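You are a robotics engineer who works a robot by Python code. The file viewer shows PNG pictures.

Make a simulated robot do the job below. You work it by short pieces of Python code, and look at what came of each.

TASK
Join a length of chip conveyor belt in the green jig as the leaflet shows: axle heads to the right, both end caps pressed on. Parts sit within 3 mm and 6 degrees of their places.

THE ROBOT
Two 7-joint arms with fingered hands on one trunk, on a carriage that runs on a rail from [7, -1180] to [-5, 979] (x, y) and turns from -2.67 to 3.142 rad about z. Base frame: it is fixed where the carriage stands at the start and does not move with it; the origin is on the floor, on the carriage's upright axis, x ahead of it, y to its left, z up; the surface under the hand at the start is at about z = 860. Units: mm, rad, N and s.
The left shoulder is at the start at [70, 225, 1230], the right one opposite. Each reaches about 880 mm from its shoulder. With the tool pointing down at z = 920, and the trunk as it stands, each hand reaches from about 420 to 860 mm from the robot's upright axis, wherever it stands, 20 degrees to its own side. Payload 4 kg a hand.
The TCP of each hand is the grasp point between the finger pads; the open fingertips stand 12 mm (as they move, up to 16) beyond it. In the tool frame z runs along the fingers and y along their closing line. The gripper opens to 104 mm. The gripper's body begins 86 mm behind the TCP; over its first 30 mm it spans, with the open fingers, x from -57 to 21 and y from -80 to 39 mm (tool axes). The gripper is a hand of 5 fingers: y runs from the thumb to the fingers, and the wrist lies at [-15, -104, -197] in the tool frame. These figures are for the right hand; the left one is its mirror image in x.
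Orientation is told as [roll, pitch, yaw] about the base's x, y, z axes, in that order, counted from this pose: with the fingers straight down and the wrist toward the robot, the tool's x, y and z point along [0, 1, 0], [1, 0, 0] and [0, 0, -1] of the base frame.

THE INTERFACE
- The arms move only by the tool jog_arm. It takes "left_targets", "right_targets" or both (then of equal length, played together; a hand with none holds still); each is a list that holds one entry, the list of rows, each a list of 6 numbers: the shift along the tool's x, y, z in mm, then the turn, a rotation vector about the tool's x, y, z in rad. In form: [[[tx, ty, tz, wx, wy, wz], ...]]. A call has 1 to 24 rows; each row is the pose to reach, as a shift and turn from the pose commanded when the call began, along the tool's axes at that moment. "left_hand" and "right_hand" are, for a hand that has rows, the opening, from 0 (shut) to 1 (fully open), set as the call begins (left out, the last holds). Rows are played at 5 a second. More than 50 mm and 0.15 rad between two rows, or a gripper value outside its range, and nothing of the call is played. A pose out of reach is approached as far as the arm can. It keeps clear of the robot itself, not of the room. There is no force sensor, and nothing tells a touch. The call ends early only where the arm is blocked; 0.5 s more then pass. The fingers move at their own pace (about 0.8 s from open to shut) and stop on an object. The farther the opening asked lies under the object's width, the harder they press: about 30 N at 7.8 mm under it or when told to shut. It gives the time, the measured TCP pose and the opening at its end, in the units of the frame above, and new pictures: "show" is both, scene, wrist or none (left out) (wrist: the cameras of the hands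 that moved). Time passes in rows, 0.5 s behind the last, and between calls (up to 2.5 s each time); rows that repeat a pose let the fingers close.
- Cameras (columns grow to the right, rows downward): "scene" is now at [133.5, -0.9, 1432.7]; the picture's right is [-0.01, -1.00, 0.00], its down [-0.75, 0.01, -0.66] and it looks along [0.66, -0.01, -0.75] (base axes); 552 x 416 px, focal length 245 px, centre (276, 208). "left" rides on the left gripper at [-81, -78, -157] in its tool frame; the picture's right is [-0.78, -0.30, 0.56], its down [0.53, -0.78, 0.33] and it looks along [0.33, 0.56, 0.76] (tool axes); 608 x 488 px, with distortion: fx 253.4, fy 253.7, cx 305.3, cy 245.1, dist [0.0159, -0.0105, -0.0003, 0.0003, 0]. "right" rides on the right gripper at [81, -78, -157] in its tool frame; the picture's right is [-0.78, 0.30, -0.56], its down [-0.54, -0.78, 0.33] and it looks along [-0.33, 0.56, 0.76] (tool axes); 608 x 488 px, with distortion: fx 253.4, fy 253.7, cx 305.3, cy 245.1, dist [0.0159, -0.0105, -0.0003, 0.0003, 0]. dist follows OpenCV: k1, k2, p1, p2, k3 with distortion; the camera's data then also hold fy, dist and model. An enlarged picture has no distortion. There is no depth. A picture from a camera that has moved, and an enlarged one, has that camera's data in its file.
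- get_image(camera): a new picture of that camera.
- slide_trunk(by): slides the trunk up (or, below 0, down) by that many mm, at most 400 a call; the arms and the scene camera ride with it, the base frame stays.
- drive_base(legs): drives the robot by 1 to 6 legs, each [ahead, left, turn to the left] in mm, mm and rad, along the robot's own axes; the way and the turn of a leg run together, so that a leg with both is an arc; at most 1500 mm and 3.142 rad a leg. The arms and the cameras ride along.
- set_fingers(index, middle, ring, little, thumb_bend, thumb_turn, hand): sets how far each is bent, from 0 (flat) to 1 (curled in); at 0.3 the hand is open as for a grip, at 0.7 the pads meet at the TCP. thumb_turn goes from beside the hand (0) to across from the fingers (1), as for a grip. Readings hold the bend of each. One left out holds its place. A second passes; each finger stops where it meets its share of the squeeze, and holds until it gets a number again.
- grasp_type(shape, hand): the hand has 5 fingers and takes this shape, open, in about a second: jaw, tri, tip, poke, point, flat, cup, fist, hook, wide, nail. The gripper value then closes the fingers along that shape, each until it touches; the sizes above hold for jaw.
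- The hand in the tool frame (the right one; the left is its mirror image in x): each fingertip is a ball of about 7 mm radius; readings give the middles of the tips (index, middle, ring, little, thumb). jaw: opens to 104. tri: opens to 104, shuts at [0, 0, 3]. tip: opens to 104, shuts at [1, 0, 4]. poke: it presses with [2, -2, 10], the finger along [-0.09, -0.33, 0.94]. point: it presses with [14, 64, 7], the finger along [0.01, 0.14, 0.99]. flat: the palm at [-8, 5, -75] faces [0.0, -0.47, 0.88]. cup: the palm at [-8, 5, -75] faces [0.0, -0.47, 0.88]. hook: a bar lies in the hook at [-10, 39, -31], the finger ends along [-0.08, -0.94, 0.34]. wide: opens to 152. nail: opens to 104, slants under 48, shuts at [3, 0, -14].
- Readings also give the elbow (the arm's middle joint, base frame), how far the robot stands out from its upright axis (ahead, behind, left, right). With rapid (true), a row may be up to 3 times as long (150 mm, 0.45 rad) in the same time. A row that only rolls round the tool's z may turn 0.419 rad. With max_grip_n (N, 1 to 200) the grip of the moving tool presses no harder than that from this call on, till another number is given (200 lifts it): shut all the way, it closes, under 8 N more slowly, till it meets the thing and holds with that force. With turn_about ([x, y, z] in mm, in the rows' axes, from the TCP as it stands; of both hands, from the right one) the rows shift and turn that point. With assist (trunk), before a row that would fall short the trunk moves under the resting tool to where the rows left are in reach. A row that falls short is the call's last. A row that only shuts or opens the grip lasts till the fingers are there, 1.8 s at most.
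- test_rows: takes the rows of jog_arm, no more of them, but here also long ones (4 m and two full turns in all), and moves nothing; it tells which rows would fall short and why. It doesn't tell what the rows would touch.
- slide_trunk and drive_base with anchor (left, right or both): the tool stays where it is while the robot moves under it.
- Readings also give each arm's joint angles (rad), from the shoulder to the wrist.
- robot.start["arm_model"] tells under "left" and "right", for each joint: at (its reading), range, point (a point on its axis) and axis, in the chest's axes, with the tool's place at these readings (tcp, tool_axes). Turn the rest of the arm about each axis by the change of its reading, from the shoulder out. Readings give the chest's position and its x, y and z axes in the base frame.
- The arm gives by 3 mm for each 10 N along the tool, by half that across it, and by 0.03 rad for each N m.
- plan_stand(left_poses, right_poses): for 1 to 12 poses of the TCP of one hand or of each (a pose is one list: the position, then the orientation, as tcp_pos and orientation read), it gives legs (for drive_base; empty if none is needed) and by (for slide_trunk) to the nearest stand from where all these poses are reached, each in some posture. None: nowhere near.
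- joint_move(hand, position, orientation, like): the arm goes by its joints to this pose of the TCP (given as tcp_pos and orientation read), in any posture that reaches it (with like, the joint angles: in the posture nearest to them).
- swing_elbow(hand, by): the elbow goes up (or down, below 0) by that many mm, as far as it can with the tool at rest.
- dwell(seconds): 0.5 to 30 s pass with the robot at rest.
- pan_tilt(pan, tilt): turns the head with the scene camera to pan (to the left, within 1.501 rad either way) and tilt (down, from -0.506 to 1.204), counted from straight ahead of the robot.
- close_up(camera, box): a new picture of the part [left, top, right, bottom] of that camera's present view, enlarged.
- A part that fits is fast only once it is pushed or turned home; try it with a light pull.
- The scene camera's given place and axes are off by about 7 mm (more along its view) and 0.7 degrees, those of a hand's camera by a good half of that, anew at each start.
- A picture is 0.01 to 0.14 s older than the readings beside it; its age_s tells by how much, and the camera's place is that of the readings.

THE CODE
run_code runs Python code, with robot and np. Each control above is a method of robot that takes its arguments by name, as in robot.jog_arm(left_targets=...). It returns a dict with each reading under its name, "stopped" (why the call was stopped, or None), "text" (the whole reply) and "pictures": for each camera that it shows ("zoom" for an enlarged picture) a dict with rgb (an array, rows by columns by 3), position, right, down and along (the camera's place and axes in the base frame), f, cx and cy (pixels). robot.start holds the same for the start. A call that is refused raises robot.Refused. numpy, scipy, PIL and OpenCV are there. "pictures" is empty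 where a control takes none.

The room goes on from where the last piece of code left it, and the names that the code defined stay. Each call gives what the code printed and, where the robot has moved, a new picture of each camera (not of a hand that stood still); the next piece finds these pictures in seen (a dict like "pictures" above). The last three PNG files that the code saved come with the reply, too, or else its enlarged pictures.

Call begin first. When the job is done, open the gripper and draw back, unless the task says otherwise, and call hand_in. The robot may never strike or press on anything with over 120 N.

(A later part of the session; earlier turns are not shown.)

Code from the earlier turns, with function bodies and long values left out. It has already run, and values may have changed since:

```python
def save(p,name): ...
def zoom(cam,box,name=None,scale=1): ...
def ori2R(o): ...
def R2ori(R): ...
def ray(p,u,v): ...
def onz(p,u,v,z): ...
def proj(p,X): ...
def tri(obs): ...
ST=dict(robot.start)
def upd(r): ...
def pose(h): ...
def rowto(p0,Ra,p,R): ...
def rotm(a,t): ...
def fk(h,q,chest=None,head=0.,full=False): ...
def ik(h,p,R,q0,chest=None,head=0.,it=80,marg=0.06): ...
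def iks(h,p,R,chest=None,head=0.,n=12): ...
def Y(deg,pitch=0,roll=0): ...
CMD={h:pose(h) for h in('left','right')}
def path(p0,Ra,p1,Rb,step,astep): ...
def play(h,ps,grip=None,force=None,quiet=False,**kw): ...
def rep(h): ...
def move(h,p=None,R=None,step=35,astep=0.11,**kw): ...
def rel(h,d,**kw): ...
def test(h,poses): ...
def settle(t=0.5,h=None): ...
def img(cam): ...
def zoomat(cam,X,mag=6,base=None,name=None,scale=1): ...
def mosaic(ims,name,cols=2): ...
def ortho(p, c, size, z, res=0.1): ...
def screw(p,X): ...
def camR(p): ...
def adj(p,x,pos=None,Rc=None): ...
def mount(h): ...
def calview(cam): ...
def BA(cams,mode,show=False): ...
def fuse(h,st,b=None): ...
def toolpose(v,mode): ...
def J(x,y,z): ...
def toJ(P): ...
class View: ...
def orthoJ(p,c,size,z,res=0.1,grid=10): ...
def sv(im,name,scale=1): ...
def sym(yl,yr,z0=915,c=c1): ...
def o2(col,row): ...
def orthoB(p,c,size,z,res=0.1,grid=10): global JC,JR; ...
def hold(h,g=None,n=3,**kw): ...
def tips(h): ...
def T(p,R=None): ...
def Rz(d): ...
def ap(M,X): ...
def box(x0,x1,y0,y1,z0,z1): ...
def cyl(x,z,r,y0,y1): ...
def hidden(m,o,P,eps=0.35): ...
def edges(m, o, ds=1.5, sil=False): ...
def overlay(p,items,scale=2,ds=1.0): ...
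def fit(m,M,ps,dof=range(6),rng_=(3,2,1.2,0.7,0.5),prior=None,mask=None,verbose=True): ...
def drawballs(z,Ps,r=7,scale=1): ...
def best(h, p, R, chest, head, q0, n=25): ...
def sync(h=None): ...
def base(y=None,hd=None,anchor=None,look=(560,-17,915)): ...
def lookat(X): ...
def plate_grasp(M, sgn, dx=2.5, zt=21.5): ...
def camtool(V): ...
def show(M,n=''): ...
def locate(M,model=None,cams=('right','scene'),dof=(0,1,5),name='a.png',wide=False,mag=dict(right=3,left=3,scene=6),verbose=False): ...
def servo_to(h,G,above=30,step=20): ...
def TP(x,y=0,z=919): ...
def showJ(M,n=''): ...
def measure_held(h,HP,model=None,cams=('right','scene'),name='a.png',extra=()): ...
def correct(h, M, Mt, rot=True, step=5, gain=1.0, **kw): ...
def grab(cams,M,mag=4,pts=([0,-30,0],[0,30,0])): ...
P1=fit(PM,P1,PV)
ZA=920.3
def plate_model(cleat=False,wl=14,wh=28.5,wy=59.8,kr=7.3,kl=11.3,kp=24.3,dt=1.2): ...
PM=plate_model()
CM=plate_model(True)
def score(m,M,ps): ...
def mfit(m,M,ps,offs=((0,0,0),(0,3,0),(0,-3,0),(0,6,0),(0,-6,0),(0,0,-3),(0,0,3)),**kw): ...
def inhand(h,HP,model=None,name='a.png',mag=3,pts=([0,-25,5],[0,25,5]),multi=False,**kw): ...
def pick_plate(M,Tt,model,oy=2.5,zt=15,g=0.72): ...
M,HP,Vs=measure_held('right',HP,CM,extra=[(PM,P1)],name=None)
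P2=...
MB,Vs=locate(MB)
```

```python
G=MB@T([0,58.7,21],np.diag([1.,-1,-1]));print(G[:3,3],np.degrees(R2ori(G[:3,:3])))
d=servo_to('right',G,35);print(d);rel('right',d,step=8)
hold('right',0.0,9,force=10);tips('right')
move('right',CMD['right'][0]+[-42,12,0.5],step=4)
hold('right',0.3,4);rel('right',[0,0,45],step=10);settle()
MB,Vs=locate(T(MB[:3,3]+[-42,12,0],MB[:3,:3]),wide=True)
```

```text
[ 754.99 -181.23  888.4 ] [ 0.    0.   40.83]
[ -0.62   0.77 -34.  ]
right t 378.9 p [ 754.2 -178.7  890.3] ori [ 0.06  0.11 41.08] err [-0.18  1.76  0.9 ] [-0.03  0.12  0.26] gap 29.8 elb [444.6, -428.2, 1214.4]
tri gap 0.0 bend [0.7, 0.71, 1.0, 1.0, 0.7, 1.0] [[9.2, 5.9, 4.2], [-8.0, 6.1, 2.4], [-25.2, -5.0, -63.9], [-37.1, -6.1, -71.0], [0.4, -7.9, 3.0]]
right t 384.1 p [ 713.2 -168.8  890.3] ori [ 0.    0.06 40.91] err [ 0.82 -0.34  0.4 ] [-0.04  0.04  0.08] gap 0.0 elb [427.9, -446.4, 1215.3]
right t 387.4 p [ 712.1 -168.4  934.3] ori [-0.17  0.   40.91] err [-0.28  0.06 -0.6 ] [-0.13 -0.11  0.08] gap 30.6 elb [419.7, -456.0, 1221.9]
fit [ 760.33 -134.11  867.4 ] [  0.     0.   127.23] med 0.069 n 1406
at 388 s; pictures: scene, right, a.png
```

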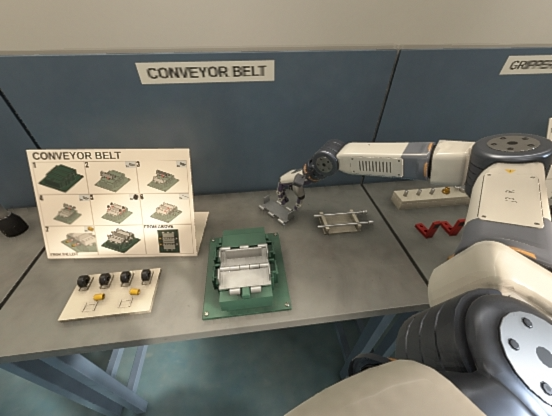

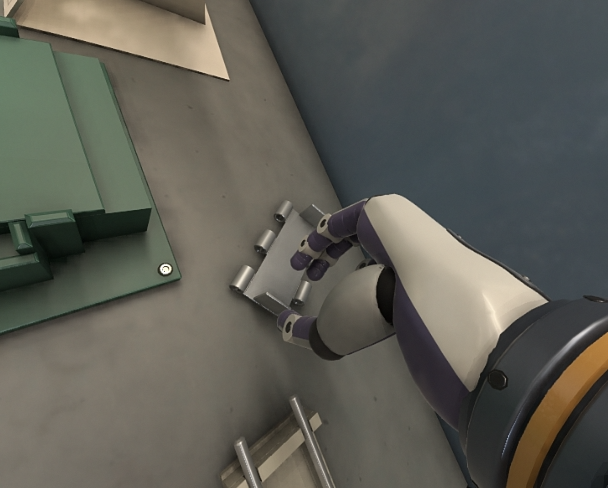

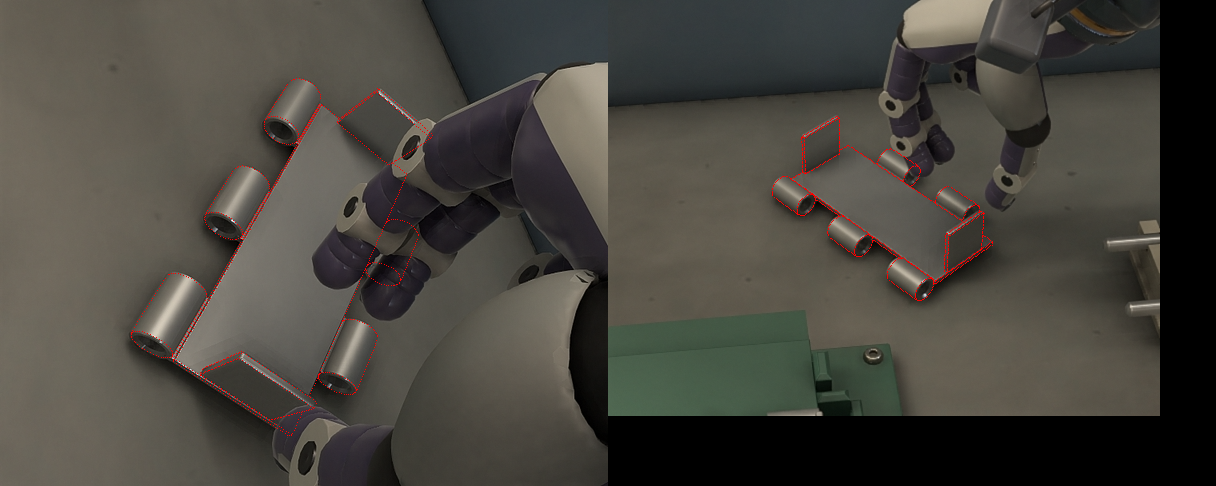

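```python
rel('right',[0,0,20],quiet=True)
upd(robot.grasp_type(shape='wide',hand='right'))
G=plate_grasp(MB,-1,zt=15)
move('right',G[:3,3]+[0,0,60],G[:3,:3],grip=0.87,step=15,quiet=True)
move('right',G[:3,3]+[0,0,35],step=10,quiet=True);settle()
MB,Vs=locate(MB,cams=('right',),name='b.png');Tt=camtool(Vs['right']);show(np.linalg.inv(Tt)@MB);tips('right')
HP=pick_plate(MB,Tt,PM)
```

```text
fit [ 760.31 -134.21  867.4 ] [  0.     0.   127.16] med 0.09 n 686
 [-2.76 -1.65 49.17] [-179.92   -0.05    0.04]
wide gap 130.5 bend [0.22, 0.22, 0.2, 0.13, 0.0, 1.0] [[5.8, 73.4, -6.0], [-10.7, 73.9, -5.3], [-27.9, 73.8, -9.1], [-43.0, 69.1, -28.2], [-0.6, -74.3, -6.6]]
[ -3.72  -1.85 -36.17]
right t 394.6 p [ 756.1 -134.7  880.3] ori [ 0.06 -0.06 37.3 ] err [ 1.01 -0.73  1.07] [ 0.16 -0.04  0.1 ] gap 130.5 elb [462.1, -400.1, 1213.6]
wide gap 118.3 bend [0.24, 0.26, 0.3, 0.31, 0.18, 0.97] [[6.2, 70.5, -2.6], [-10.3, 67.0, -0.1], [-26.7, 60.7, -0.3], [-42.6, 56.2, -19.5], [0.2, -62.6, 0.0]]
right t 396.6 p [ 755.  -134.3  881.5] ori [ 0.11 -0.29 37.24] err [-0.09 -0.33  2.27] [ 0.35 -0.19  0.05] gap 118.3 elb [458.8, -402.9, 1212.2]
in hand (score 0.072) [-2.96  3.13 14.91] [-179.38    0.86   -0.26]
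right t 397.6 p [ 756.  -133.1  886.2] ori [-0.06  0.   37.36] err [ 0.91  0.87 -1.03] [ 0.04 -0.07  0.16] gap 117.1 elb [462.4, -401.2, 1215.2]
in hand (score 0.082) [-2.61  2.57 14.92] [-179.54   -0.85    0.06]
397.6 [756.0, -133.1, 886.2] 117.1
in hand (score 0.082) [-2.58  1.44 14.6 ] [-178.86   -0.85    0.16]
400.1 [756.3, -133.1, 886.3] 117.8
in hand (score 0.081) [-2.47  1.66 14.62] [-178.93   -0.84    0.2 ]
402.6 [756.3, -133.1, 886.3] 117.6
in hand (score 0.082) [-2.71  1.08 15.41] [-178.75   -1.16    0.15]
405.1 [756.3, -133.1, 886.3] 114.8
wide gap 114.8 bend [0.24, 0.26, 0.3, 0.31, 0.17, 0.97] [[6.2, 70.3, -1.5], [-10.3, 66.1, 1.4], [-26.7, 60.7, -0.3], [-42.6, 56.2, -19.5], [-0.4, -64.8, -1.9]]
at 408 s; pictures: scene, right, b.png, a.png
```

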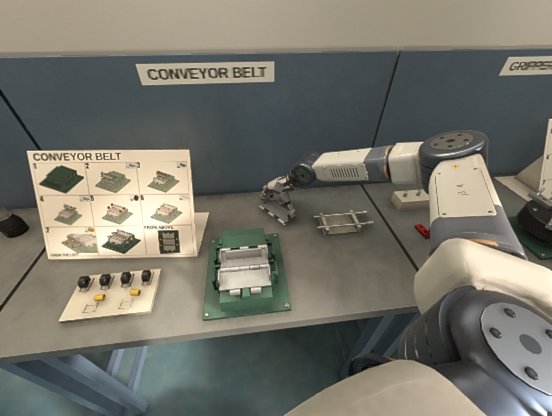

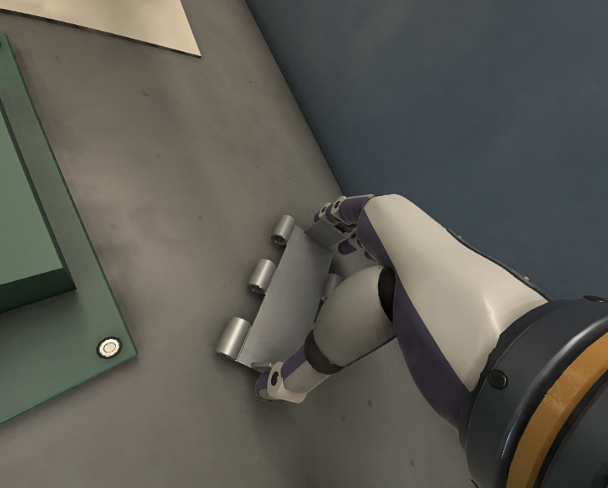

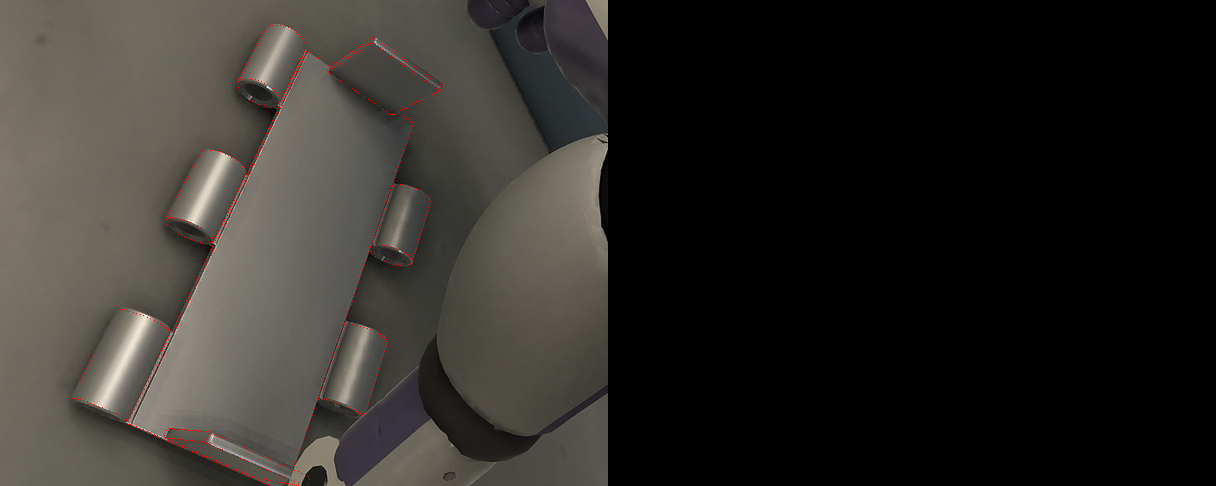

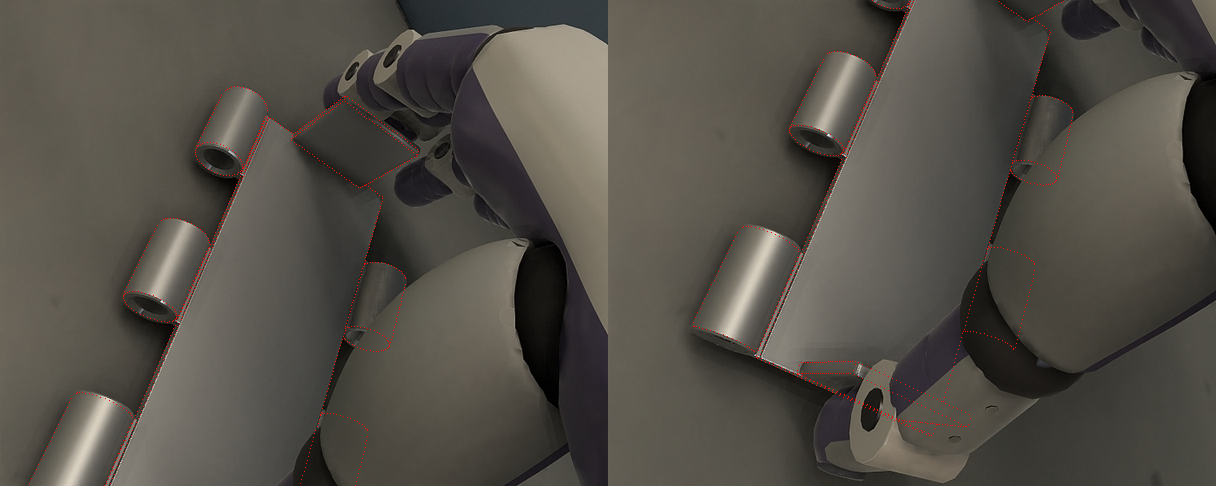

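```python
rel('right',[0,0,4],step=2,quiet=True);settle(4);HP=inhand('right',HP,PM)
assert HP[2,3]<17.5
rel('right',[0,0,55],step=10,quiet=True)
move('right',[540,-250,945],Y(10),step=20,astep=0.07,quiet=True)
move('right',[535,-245,915],Y(-15),step=15,astep=0.07,quiet=True)
base(None,-10,anchor='right',look=None)
move('right',[530,-240,915],Y(-45),step=15,astep=0.07,quiet=True)
base(250,None,anchor='right',look=(560,-30,915));rep('right')
M,HP,Vs=measure_held('right',HP,PM);show(HP);tips('right')
```

```text
in hand (score 0.081) [-2.9   1.18 15.38] [-178.81   -1.55    0.04]
base None [1.4, -60.9, -0.168] []
base None [2.0, 251.3, -0.169] []
right t 436.7 p [ 528.9 -240.5  915.7] ori [ -0.17   0.23 -45.38] err [ 0.13  0.18 -0.06] [ 0.01 -0.01 -0.08] gap 117.1 elb [166.2, -292.2, 1220.9]
right screws [1] corr [-0.47  0.34 -0.4  -0.35 -1.26 -0.65] res [-0.03  0.02]
scene screws [0, 2, 3] corr [ 0.41  0.91  0.26  1.63  0.11 -0.33] res [-0.06 -0.04  0.03 -0.05  0.03  0.09]
 in jig [  -2.16 -225.85  899.55] [ 1.14  1.33 43.99]
 [-2.82  1.4  16.01] [-179.15   -1.18    0.32]
wide gap 117.1 bend [0.26, 0.26, 0.3, 0.31, 0.17, 0.97] [[6.0, 68.5, -2.4], [-11.5, 65.9, 0.0], [-26.7, 60.7, -0.3], [-42.6, 56.2, -19.5], [1.1, -64.7, -0.8]]
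at 437 s; pictures: scene, right, left, a.png
```

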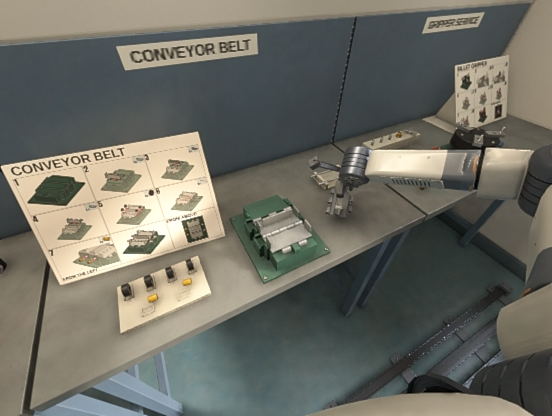

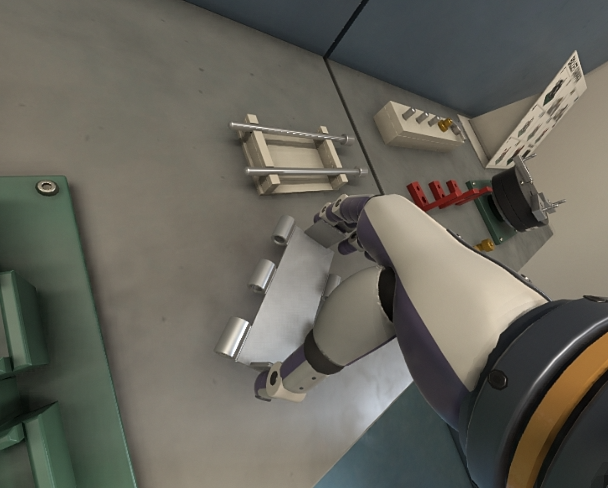

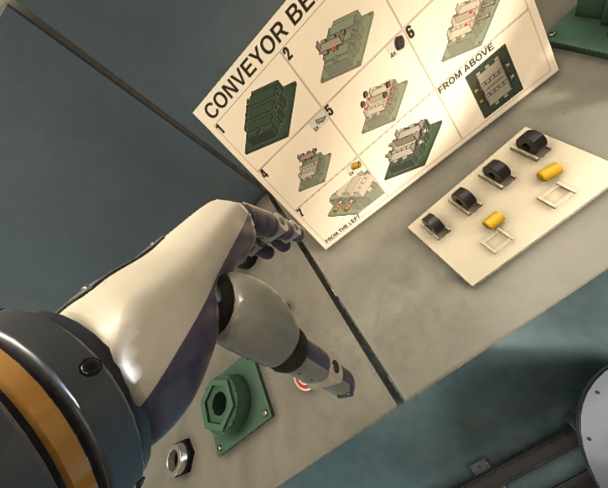

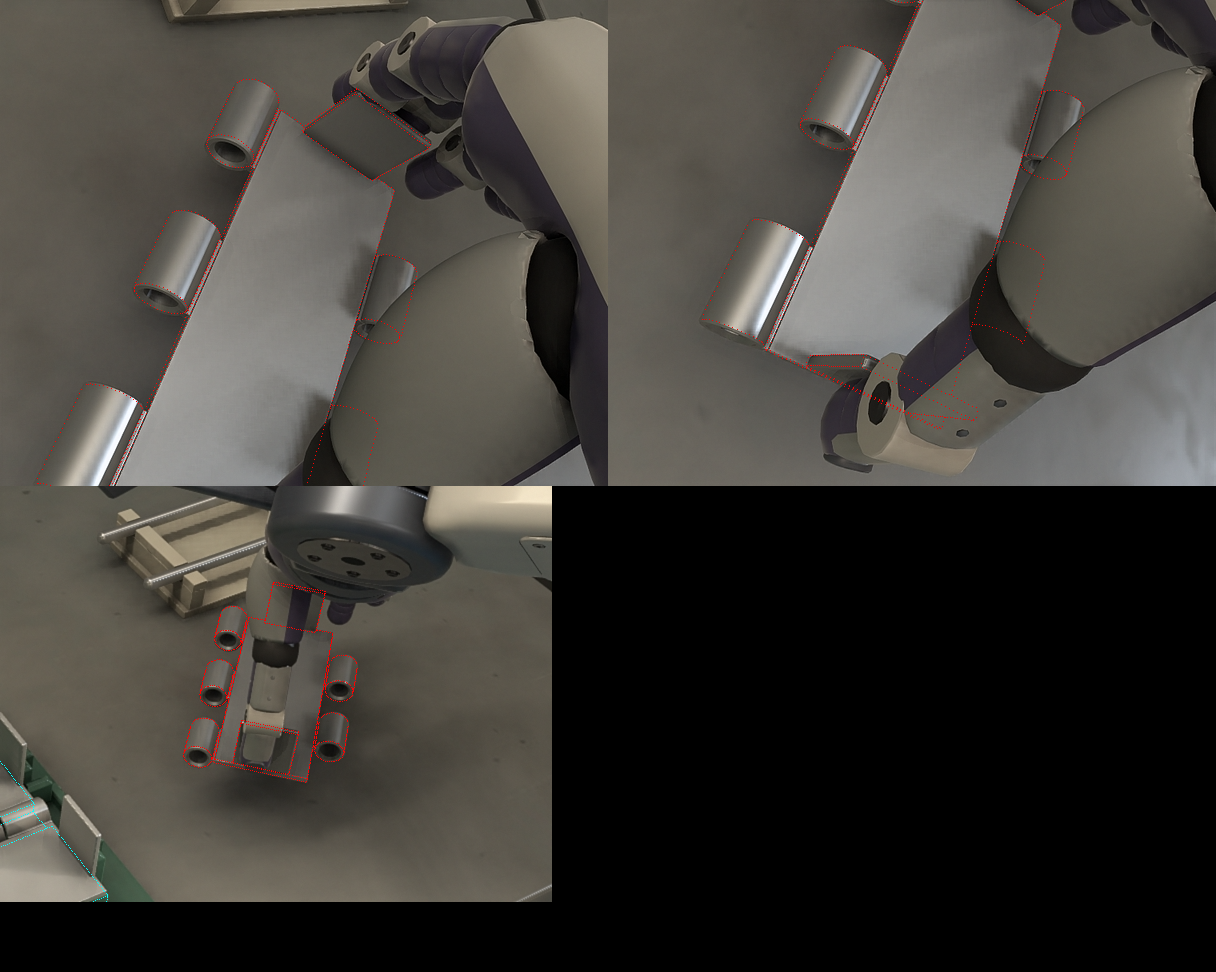

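```python
move('right',[560,-230,985],Y(-70),step=15,astep=0.07,quiet=True)
Gp=TP(63,0,ZA+48)@np.linalg.inv(HP)
move('right',Gp[:3,3],Gp[:3,:3],step=20,astep=0.07,quiet=True)
rel('right',[0,0,-24],step=8);settle()
EX=[(PM,P1),(CM,P2)]
M,HP,Vs=measure_held('right',HP,PM,name=None);show(HP)
correct('right',M,TP(63.4,0,ZA+16.5),quiet=True,step=3);settle()
M,HP,Vs=measure_held('right',HP,PM,extra=EX[1:]);show(HP)
```

```text
right t 442.1 p [593.6 -14.2 959.3] ori [  0.97  -0.69 -89.15] err [ 0.25  0.56 -1.04] [0.17 0.2  0.08] gap 116.5 elb [339.2, -118.4, 1218.9]
right screws [1, 2] corr [ 0.53  0.1   0.31  0.01  1.26 -0.51] res [0.   0.01 0.03 0.  ]
scene screws [0, 2, 3] corr [0.56 0.04 0.3  0.38 0.01 0.59] res [-0.01  0.02 -0.01 -0.01  0.02 -0.  ]
 in jig [ 62.01   1.18 943.33] [ 0.3  -0.19  0.66]
 [-3.03  1.36 16.07] [-179.     -0.73   -0.14]
right screws [1, 2] corr [ 0.25  0.56  0.58 -0.85  0.29 -1.51] res [-0.05  0.04  0.06 -0.  ]
scene screws [0, 2, 3] corr [ 0.72  0.67  0.21  1.22 -0.21  0.35] res [-0.05 -0.01  0.01 -0.04  0.04  0.05]
 in jig [ 63.22   0.35 937.03] [-0.42 -0.46 -0.29]
 [-3.08  1.24 16.07] [-179.07   -0.56   -0.22]
at 444 s; pictures: scene, right, a.png
```

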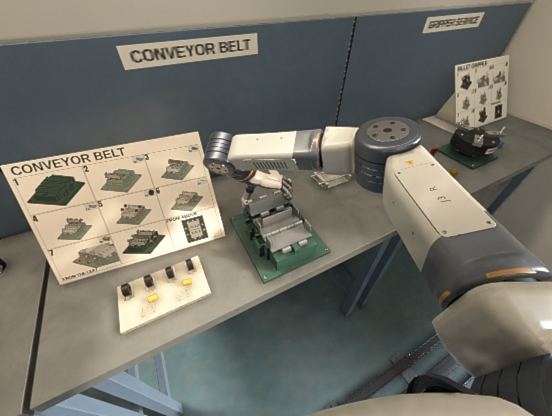

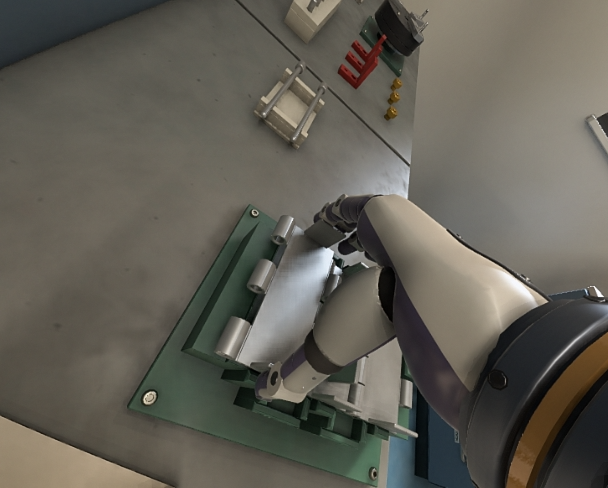

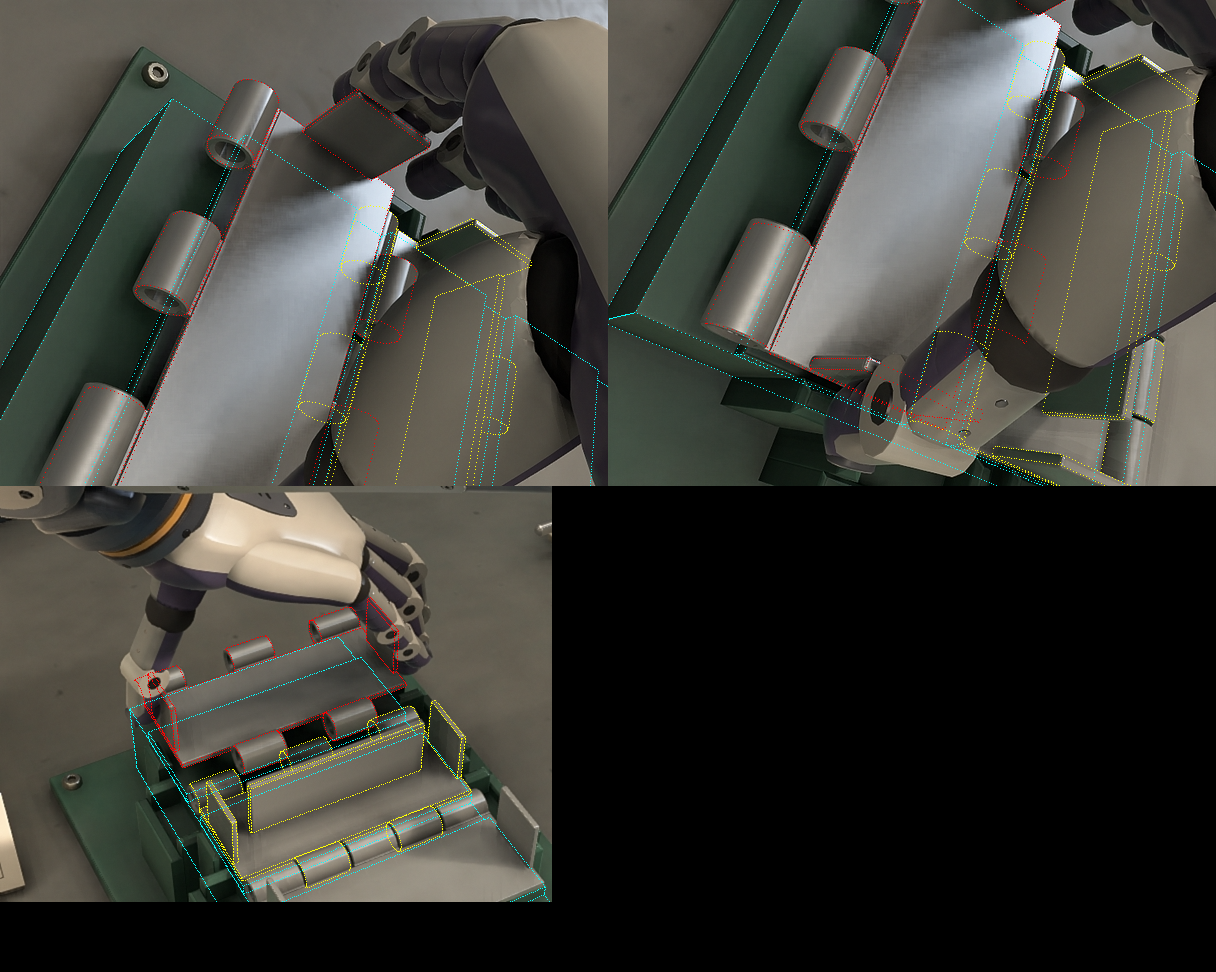

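```python
ok=True
for dz in(9,4,-0.5):
    correct('right',M,TP(63.4,0,ZA+dz),quiet=True,step=1.5,rot=False);settle()
    M,HP,Vs=measure_held('right',HP,PM,extra=EX[1:]);show(HP)
    if M[2,3]>ZA+dz+1.9: ok=False;break
if ok:
    hold('right',0.88,5);tips('right')
    rel('right',[0,0,50],step=8);settle()
    P3,Vs=locate(TP(63,0,ZA),PM,dof=range(6));showJ(P3)
sv(Vs['scene'].zoom(J(0,0,925),6),'b.png',2)
```

```text
right screws [1, 2] corr [ 0.27  0.95 -0.01 -1.69 -0.05 -1.73] res [-0.03  0.02  0.05  0.04]
scene screws [0, 2, 3] corr [ 0.59  0.59  0.31  1.06 -0.04  0.22] res [-0.04 -0.01  0.01 -0.03  0.03  0.05]
 in jig [ 63.7   -0.44 929.31] [-0.5   0.08 -0.49]
 [-2.87  1.29 16.1 ] [-179.21   -1.13   -0.03]
right screws [1, 2] corr [ 0.71  0.63 -0.1  -0.53  0.73 -1.9 ] res [-0.02 -0.02  0.07  0.06]
scene screws [0, 2, 3] corr [0.22 0.29 0.27 0.72 0.56 0.27] res [-0.02 -0.01  0.02 -0.02  0.    0.03]
 in jig [ 64.21  -0.11 924.45] [-0.38 -0.78 -0.31]
 [-2.16  1.34 16.13] [-179.03   -0.27   -0.16]
right screws [1, 2] corr [ 0.58  0.36  0.67 -0.75  1.44 -0.54] res [-0.    0.04  0.04 -0.02]
scene screws [0, 2, 3] corr [ 0.79  0.65  0.24  1.23 -0.18  0.34] res [-0.05 -0.01  0.01 -0.04  0.04  0.05]
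 in jig [ 62.98   0.21 920.8 ] [ 0.4  -0.54 -0.57]
 [-2.58  1.26 15.53] [-178.39   -0.61    0.13]
wide gap 134.8 bend [0.22, 0.22, 0.2, 0.11, 0.0, 1.0] [[8.0, 73.4, -7.3], [-11.0, 74.2, -4.1], [-28.2, 74.5, -9.1], [-43.1, 69.3, -28.9], [-0.4, -75.1, -6.8]]
right t 453.0 p [594.1 -13.6 985.6] ori [  1.32  -1.26 -90.07] err [ 0.22  2.09 -0.8 ] [-0.1  -0.34 -0.17] gap 134.8 elb [337.6, -117.8, 1242.7]
fit [590.92 -16.29 920.15] [ 0.48 -0.17 -0.2 ] med 0.083 n 1328
 in jig [ 63.05   0.15 920.15] [ 0.48 -0.17 -0.64]
at 453 s; pictures: scene, right, a.png, b.png
```

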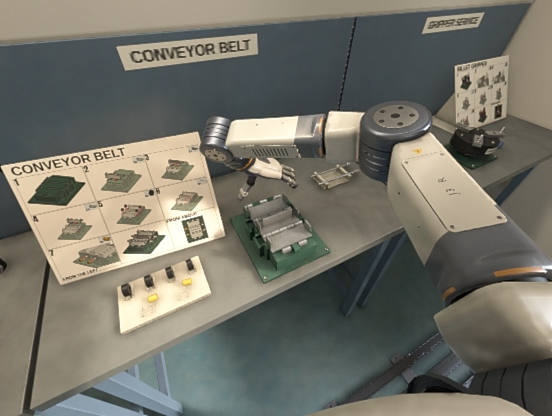

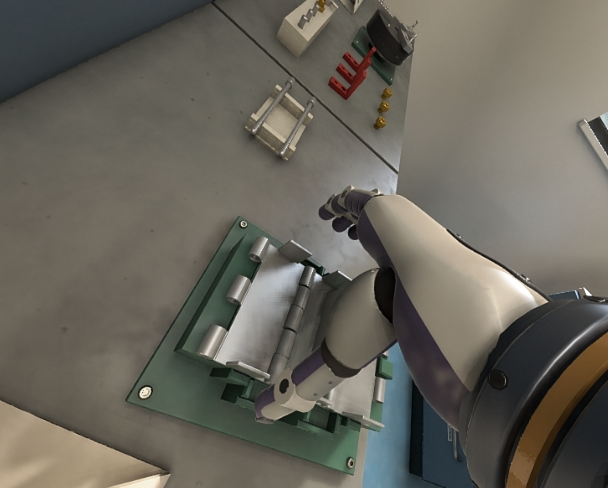

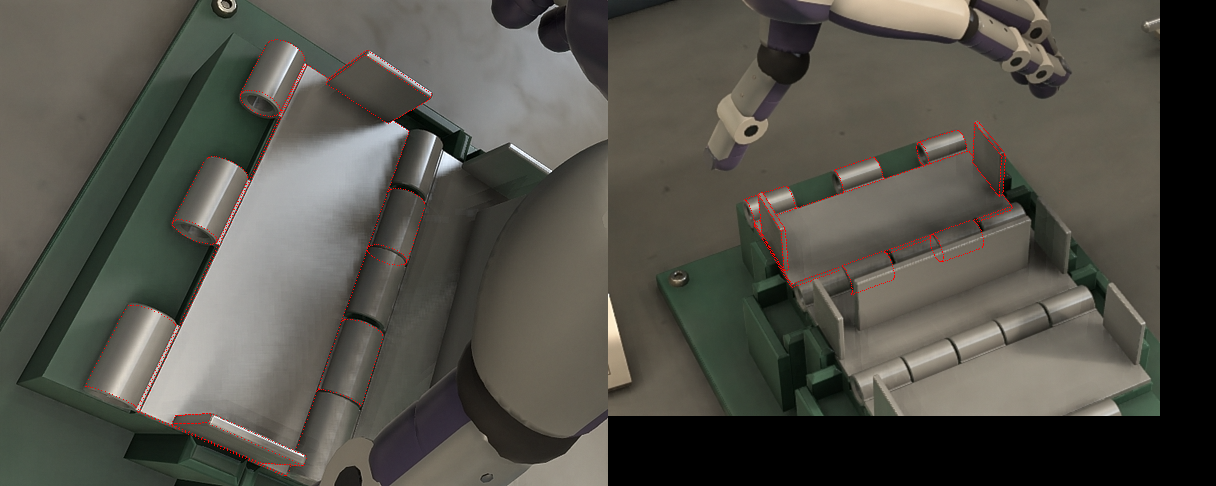

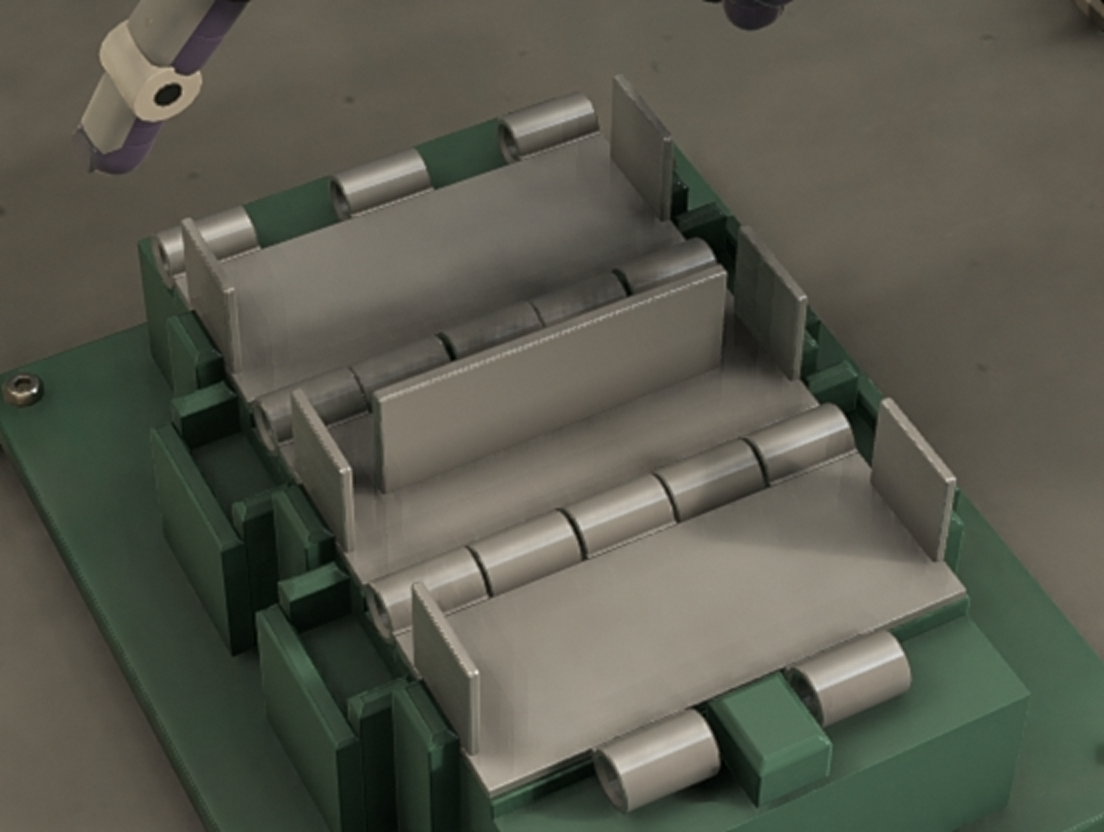

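```python
move('right',[540,-230,1030],Y(-30),quiet=True)
base(100,0,anchor='right',look=(500,250,880))
move('right',[520,-230,1030],Y(20),quiet=True)
move('left',[470,420,1010],Y(-10),quiet=True);settle()
VL=View('left');VS=View('scene')
c=[510,310,880]
zl=VL.zoom(c,2.5);zs=VS.zoom(c,4.5)
sv(zl,'a.png',2);sv(zs,'b.png',2)
```

```text
base None [-2.2, 103.4, -0.007] []
left no screws
scene screws [0, 1, 2, 3] corr [-0.91  1.12 -0.16  0.99  0.6  -0.52] res [-0.01 -0.09 -0.    0.02  0.07 -0.05 -0.06  0.12]
at 468 s; pictures: scene, right, left, a.png, b.png
```

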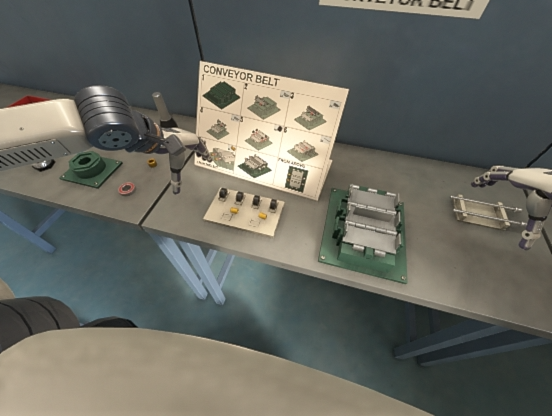

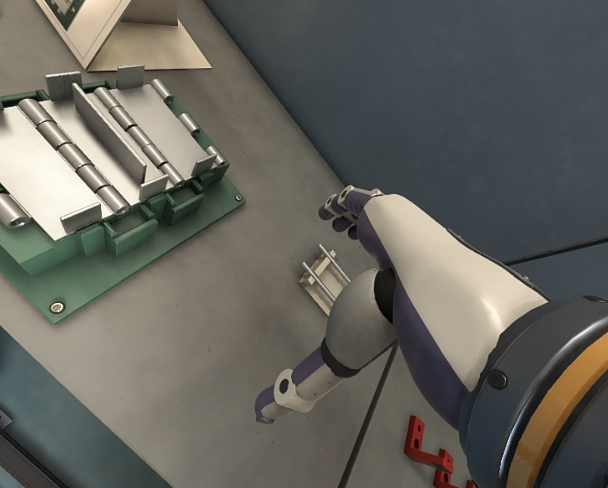

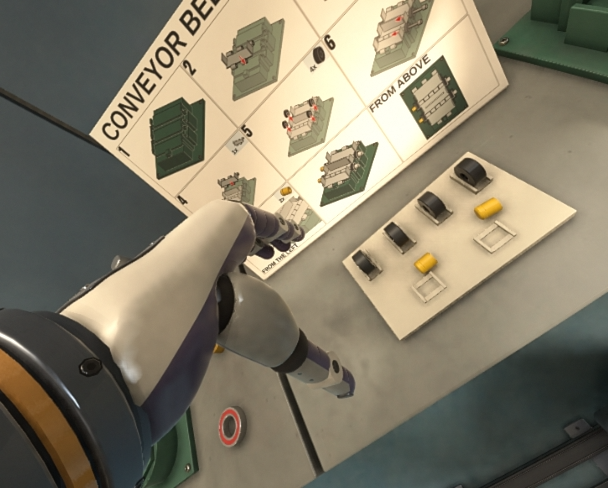

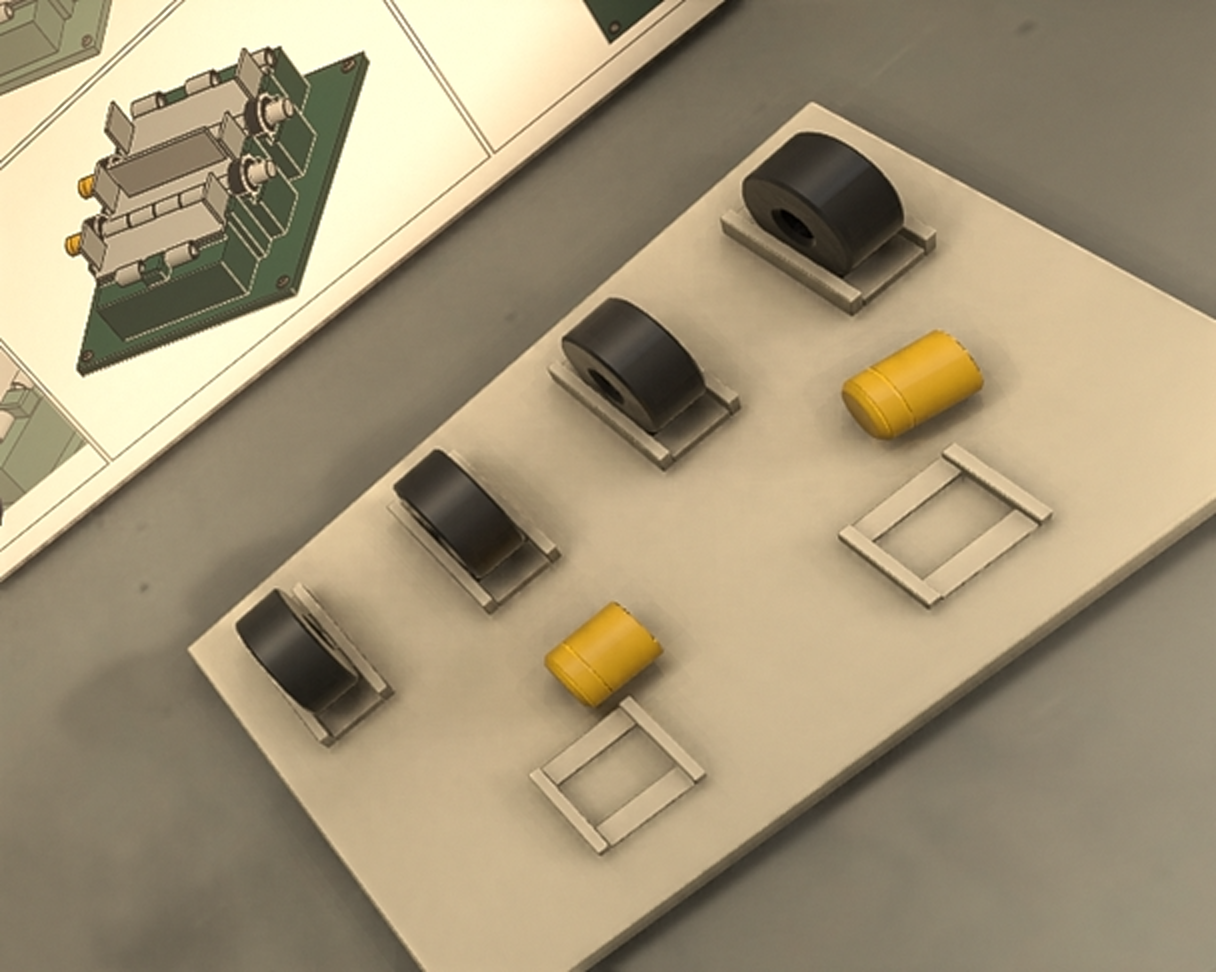

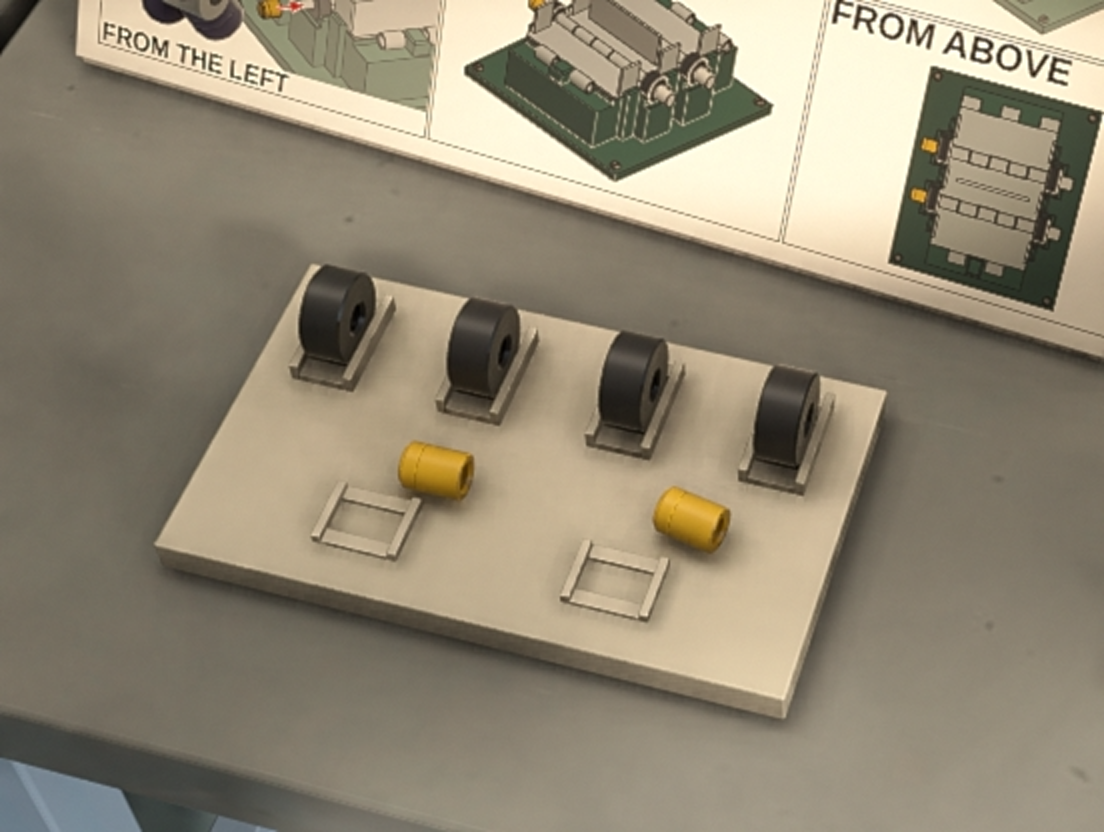

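```python
print('tray',tri([(zl,812/2,102/2),(zs,886/2,392/2)]),tri([(zl,188/2,650/2),(zs,312/2,265/2)]))
RL=[]
for a,b in [((297,650),(338,313)),((459,513),(484,347)),((633,364),(634,381)),((823,203),(788,415))]:
    X,e=tri([(zl,a[0]/2,a[1]/2),(zs,b[0]/2,b[1]/2)]);print(X,e);RL.append(X)
CP=[]
for a,b in [((604,654),(436,470)),((913,385),(692,519))]:
    X,e=tri([(zl,a[0]/2,a[1]/2),(zs,b[0]/2,b[1]/2)]);print(X,e);CP.append(X)
zz=[VL.zoom(RL[3],6),VS.zoom(RL[3],6),VL.zoom(RL[2],6)]
for r_ in(14,14.5,15,15.5,16):
    out=[]
    for w in(6,6.5,7,7.5):
        m=[cyl(0,0,r_,-w,w)];M=fit(m,T(RL[3]),zz[:2],dof=(0,1,2,5),verbose=False);out.append(round(score(m,M,zz[:2]),3))
    print(r_,out)
RM=[cyl(0,0,15,-6.5,6.5)];M=fit(RM,T(RL[3]),zz[:2],dof=(0,1,2,5))
mosaic([overlay(z,[(RM,M)],1) for z in zz[:2]],'a.png')
```

```text
tray (array([556.19, 213.39, 871.35]), [0.28, 0.28]) (array([554.95, 413.2 , 870.39]), [0.0, 0.0])
[525.23 387.91 886.99] [0.06, 0.06]
[525.49 337.96 886.69] [0.15, 0.15]
[526.04 287.86 886.51] [0.24, 0.24]
[526.28 237.58 886.81] [0.09, 0.09]
[480.4  336.95 879.78] [0.28, 0.28]
[484.95 255.7  879.74] [0.18, 0.18]
14 [np.float64(0.104), np.float64(0.115), np.float64(0.116), np.float64(0.124)]
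14.5 [np.float64(0.111), np.float64(0.119), np.float64(0.125), np.float64(0.128)]
15 [np.float64(0.114), np.float64(0.12), np.float64(0.133), np.float64(0.124)]
15.5 [np.float64(0.11), np.float64(0.114), np.float64(0.122), np.float64(0.114)]
16 [np.float64(0.107), np.float64(0.114), np.float64(0.12), np.float64(0.091)]
fit [526.06 238.41 888.07] [0.   0.   1.02] med 0.074 n 150
at 468 s; pictures: a.png
```

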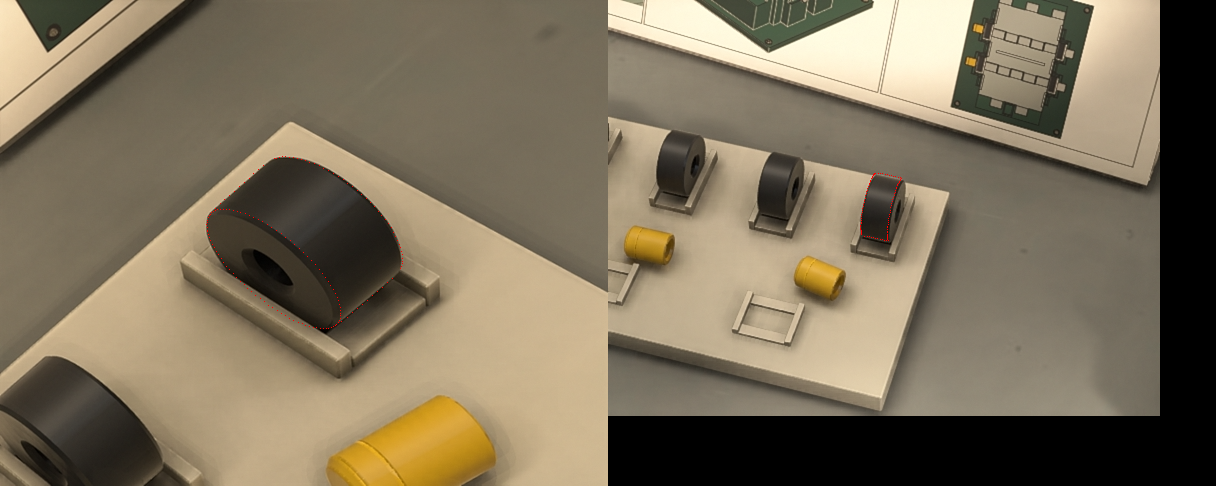

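```python
RM=[cyl(0,0,15,-7,7)]
move('left',[450,380,1030],Y(-40),quiet=True)
base(0,0,look=(520,130,890))
upd(robot.grasp_type(shape='tip',hand='left'))
RY=Y(-90+0.4)
test('left',[([500,300,1000],RY),([526,388,900],RY),([526,238,900],RY),([526,238,1000],RY),([559,51,938],RY),([559,-85,938],RY),([496,-85,938],RY)])
move('left',[510,270,990],RY,grip=0.27,quiet=True)
move('left',[526,238,930],RY,step=15);settle();tips('left')
def locate2(M,model,cams,dof=(0,1,2),name='a.png',mag=6,offs=((0,0,0),(0,2,0),(0,-2,0),(0,0,2),(0,0,-2),(2,0,0),(-2,0,0)),extra=(),verbose=False,scale=1):
    Vs={c:View(c,verbose=verbose) for c in cams}
    if callable(M): M=M(Vs)
    ps=[V.zoom(M[:3,3],mag if c!='scene' else 9) for c,V in Vs.items()]
    M=mfit(model,M,ps,offs=offs,dof=dof,rng_=(2,1.2,0.7,0.5));show(M,'score %.3f'%score(model,M,ps))
    if name: mosaic([overlay(z,[(model,M)]+list(extra),scale) for z in ps],name)
    return M,Vs
MR,Vs=locate2(T(RL[3],Rz(0.4)),RM,('left','scene'))
Tt=camtool(Vs['left']);print(ap(np.linalg.inv(MR)@Tt,ST['left_fingertips']))
```

```text
base None [4.3, -0.7, -0.01] []
every row is in reach
left fingertips at the last pose, as now bent (base frame): [[496.0, -143.0, 937.0], [505.0, -81.0, 986.0], [521.0, -77.0, 994.0], [532.0, -77.0, 999.0], [496.0, -25.0, 937.0]]
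left t 478.8 p [526.3 238.9 930.4] ori [  0.11   0.11 -89.61] err [0.3 0.9 0.4] [ 0.12 -0.11 -0.01] gap 26.4 elb [275.5, 499.9, 1223.2]
tip gap 26.4 bend [0.59, 0.93, 0.95, 0.96, 0.59, 1.0] [[-0.1, 20.2, 4.5], [8.9, -4.0, -47.0], [25.7, -7.4, -55.4], [36.5, -8.0, -61.7], [0.1, -22.2, 3.0]]
score 0.096 [524.75 237.47 887.26] [0.  0.  0.4]
[[  1.38 -19.87  38.9 ]
 [ 10.25   4.31  90.44]
 [ 27.03   7.7   98.89]
 [ 37.81   8.29 105.22]
 [  1.6   22.53  40.42]]
at 479 s; pictures: scene, right, left, a.png
```

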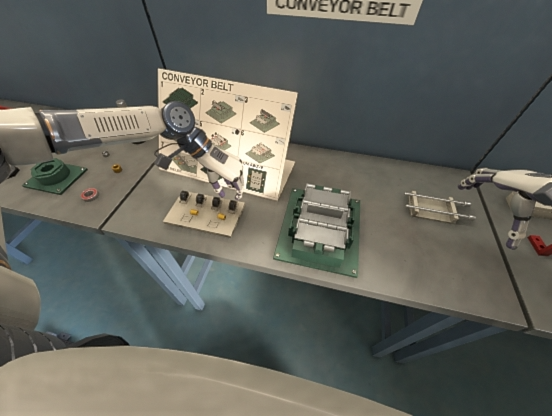

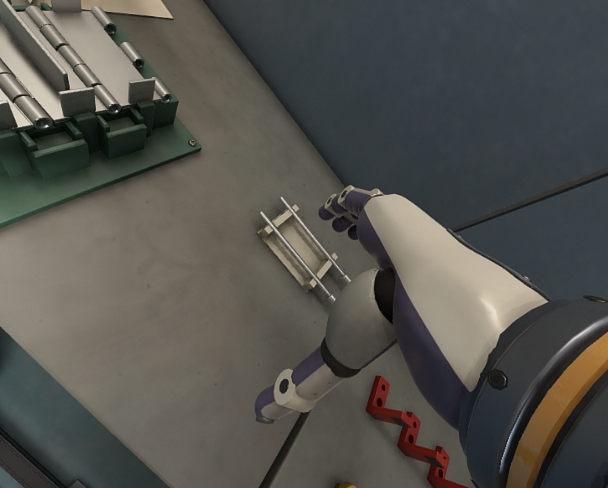

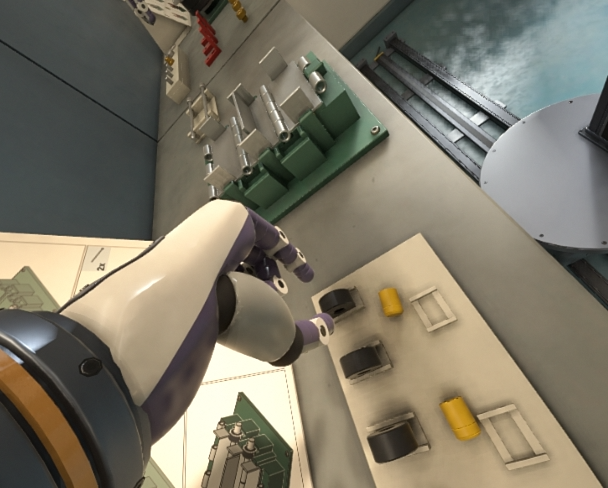

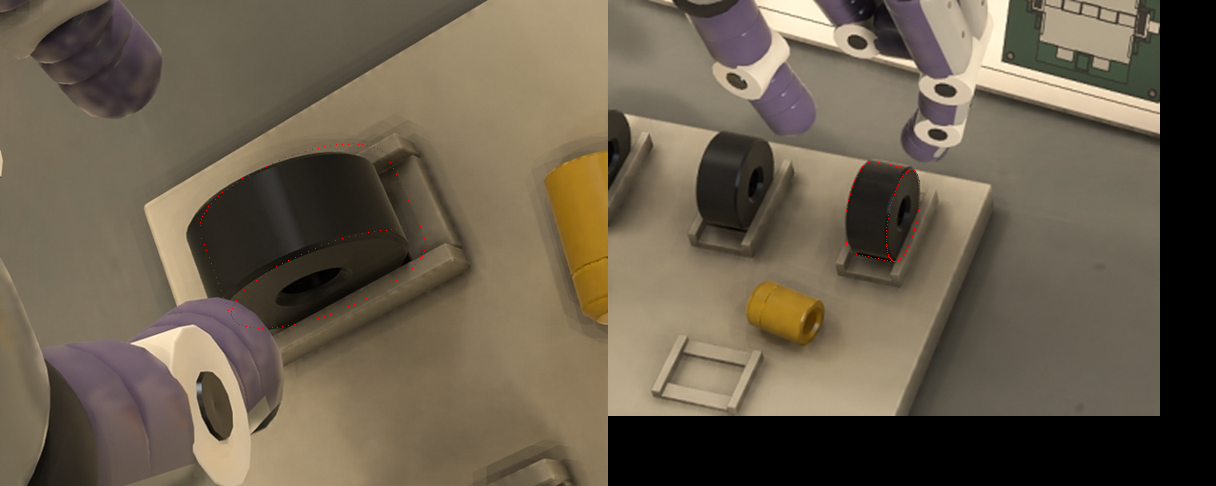

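```python
VL=Vs['left'];VS=Vs['scene'];print([o[3] for o in VL.obs],[o[3] for o in VS.obs])
zl=VL.zoom(MR[:3,3]+[0,0,20],5);zs=VS.zoom(MR[:3,3]+[0,0,20],9)
OF=[(a,b,0) for a in(-2,0,2,4) for b in(-2,0,2)]
Ml=mfit(RM,MR,[zl],offs=OF,dof=(0,1),rng_=(2,1.2,.7,.5));Ms=mfit(RM,MR,[zs],offs=OF,dof=(0,1),rng_=(2,1.2,.7,.5));show(Ml);show(Ms)
Ps=ap(Tt,ST['left_fingertips']);print(Tt[:3,3])
a=dict(zl);a['rgb']=drawballs(zl,Ps[[0,4]]);b=dict(zs);b['rgb']=drawballs(zs,Ps[[0,4]])
mosaic([overlay(a,[(RM,Ml)],1),overlay(b,[(RM,Ms)],1)],'a.png')
```

```text
[] [0, 1, 2, 3]
 [527.24 237.31 887.26] [0.  0.  0.4]
 [525.02 237.4  887.26] [0.  0.  0.4]
[526.22 237.81 930.67]
at 479 s; pictures: a.png
```

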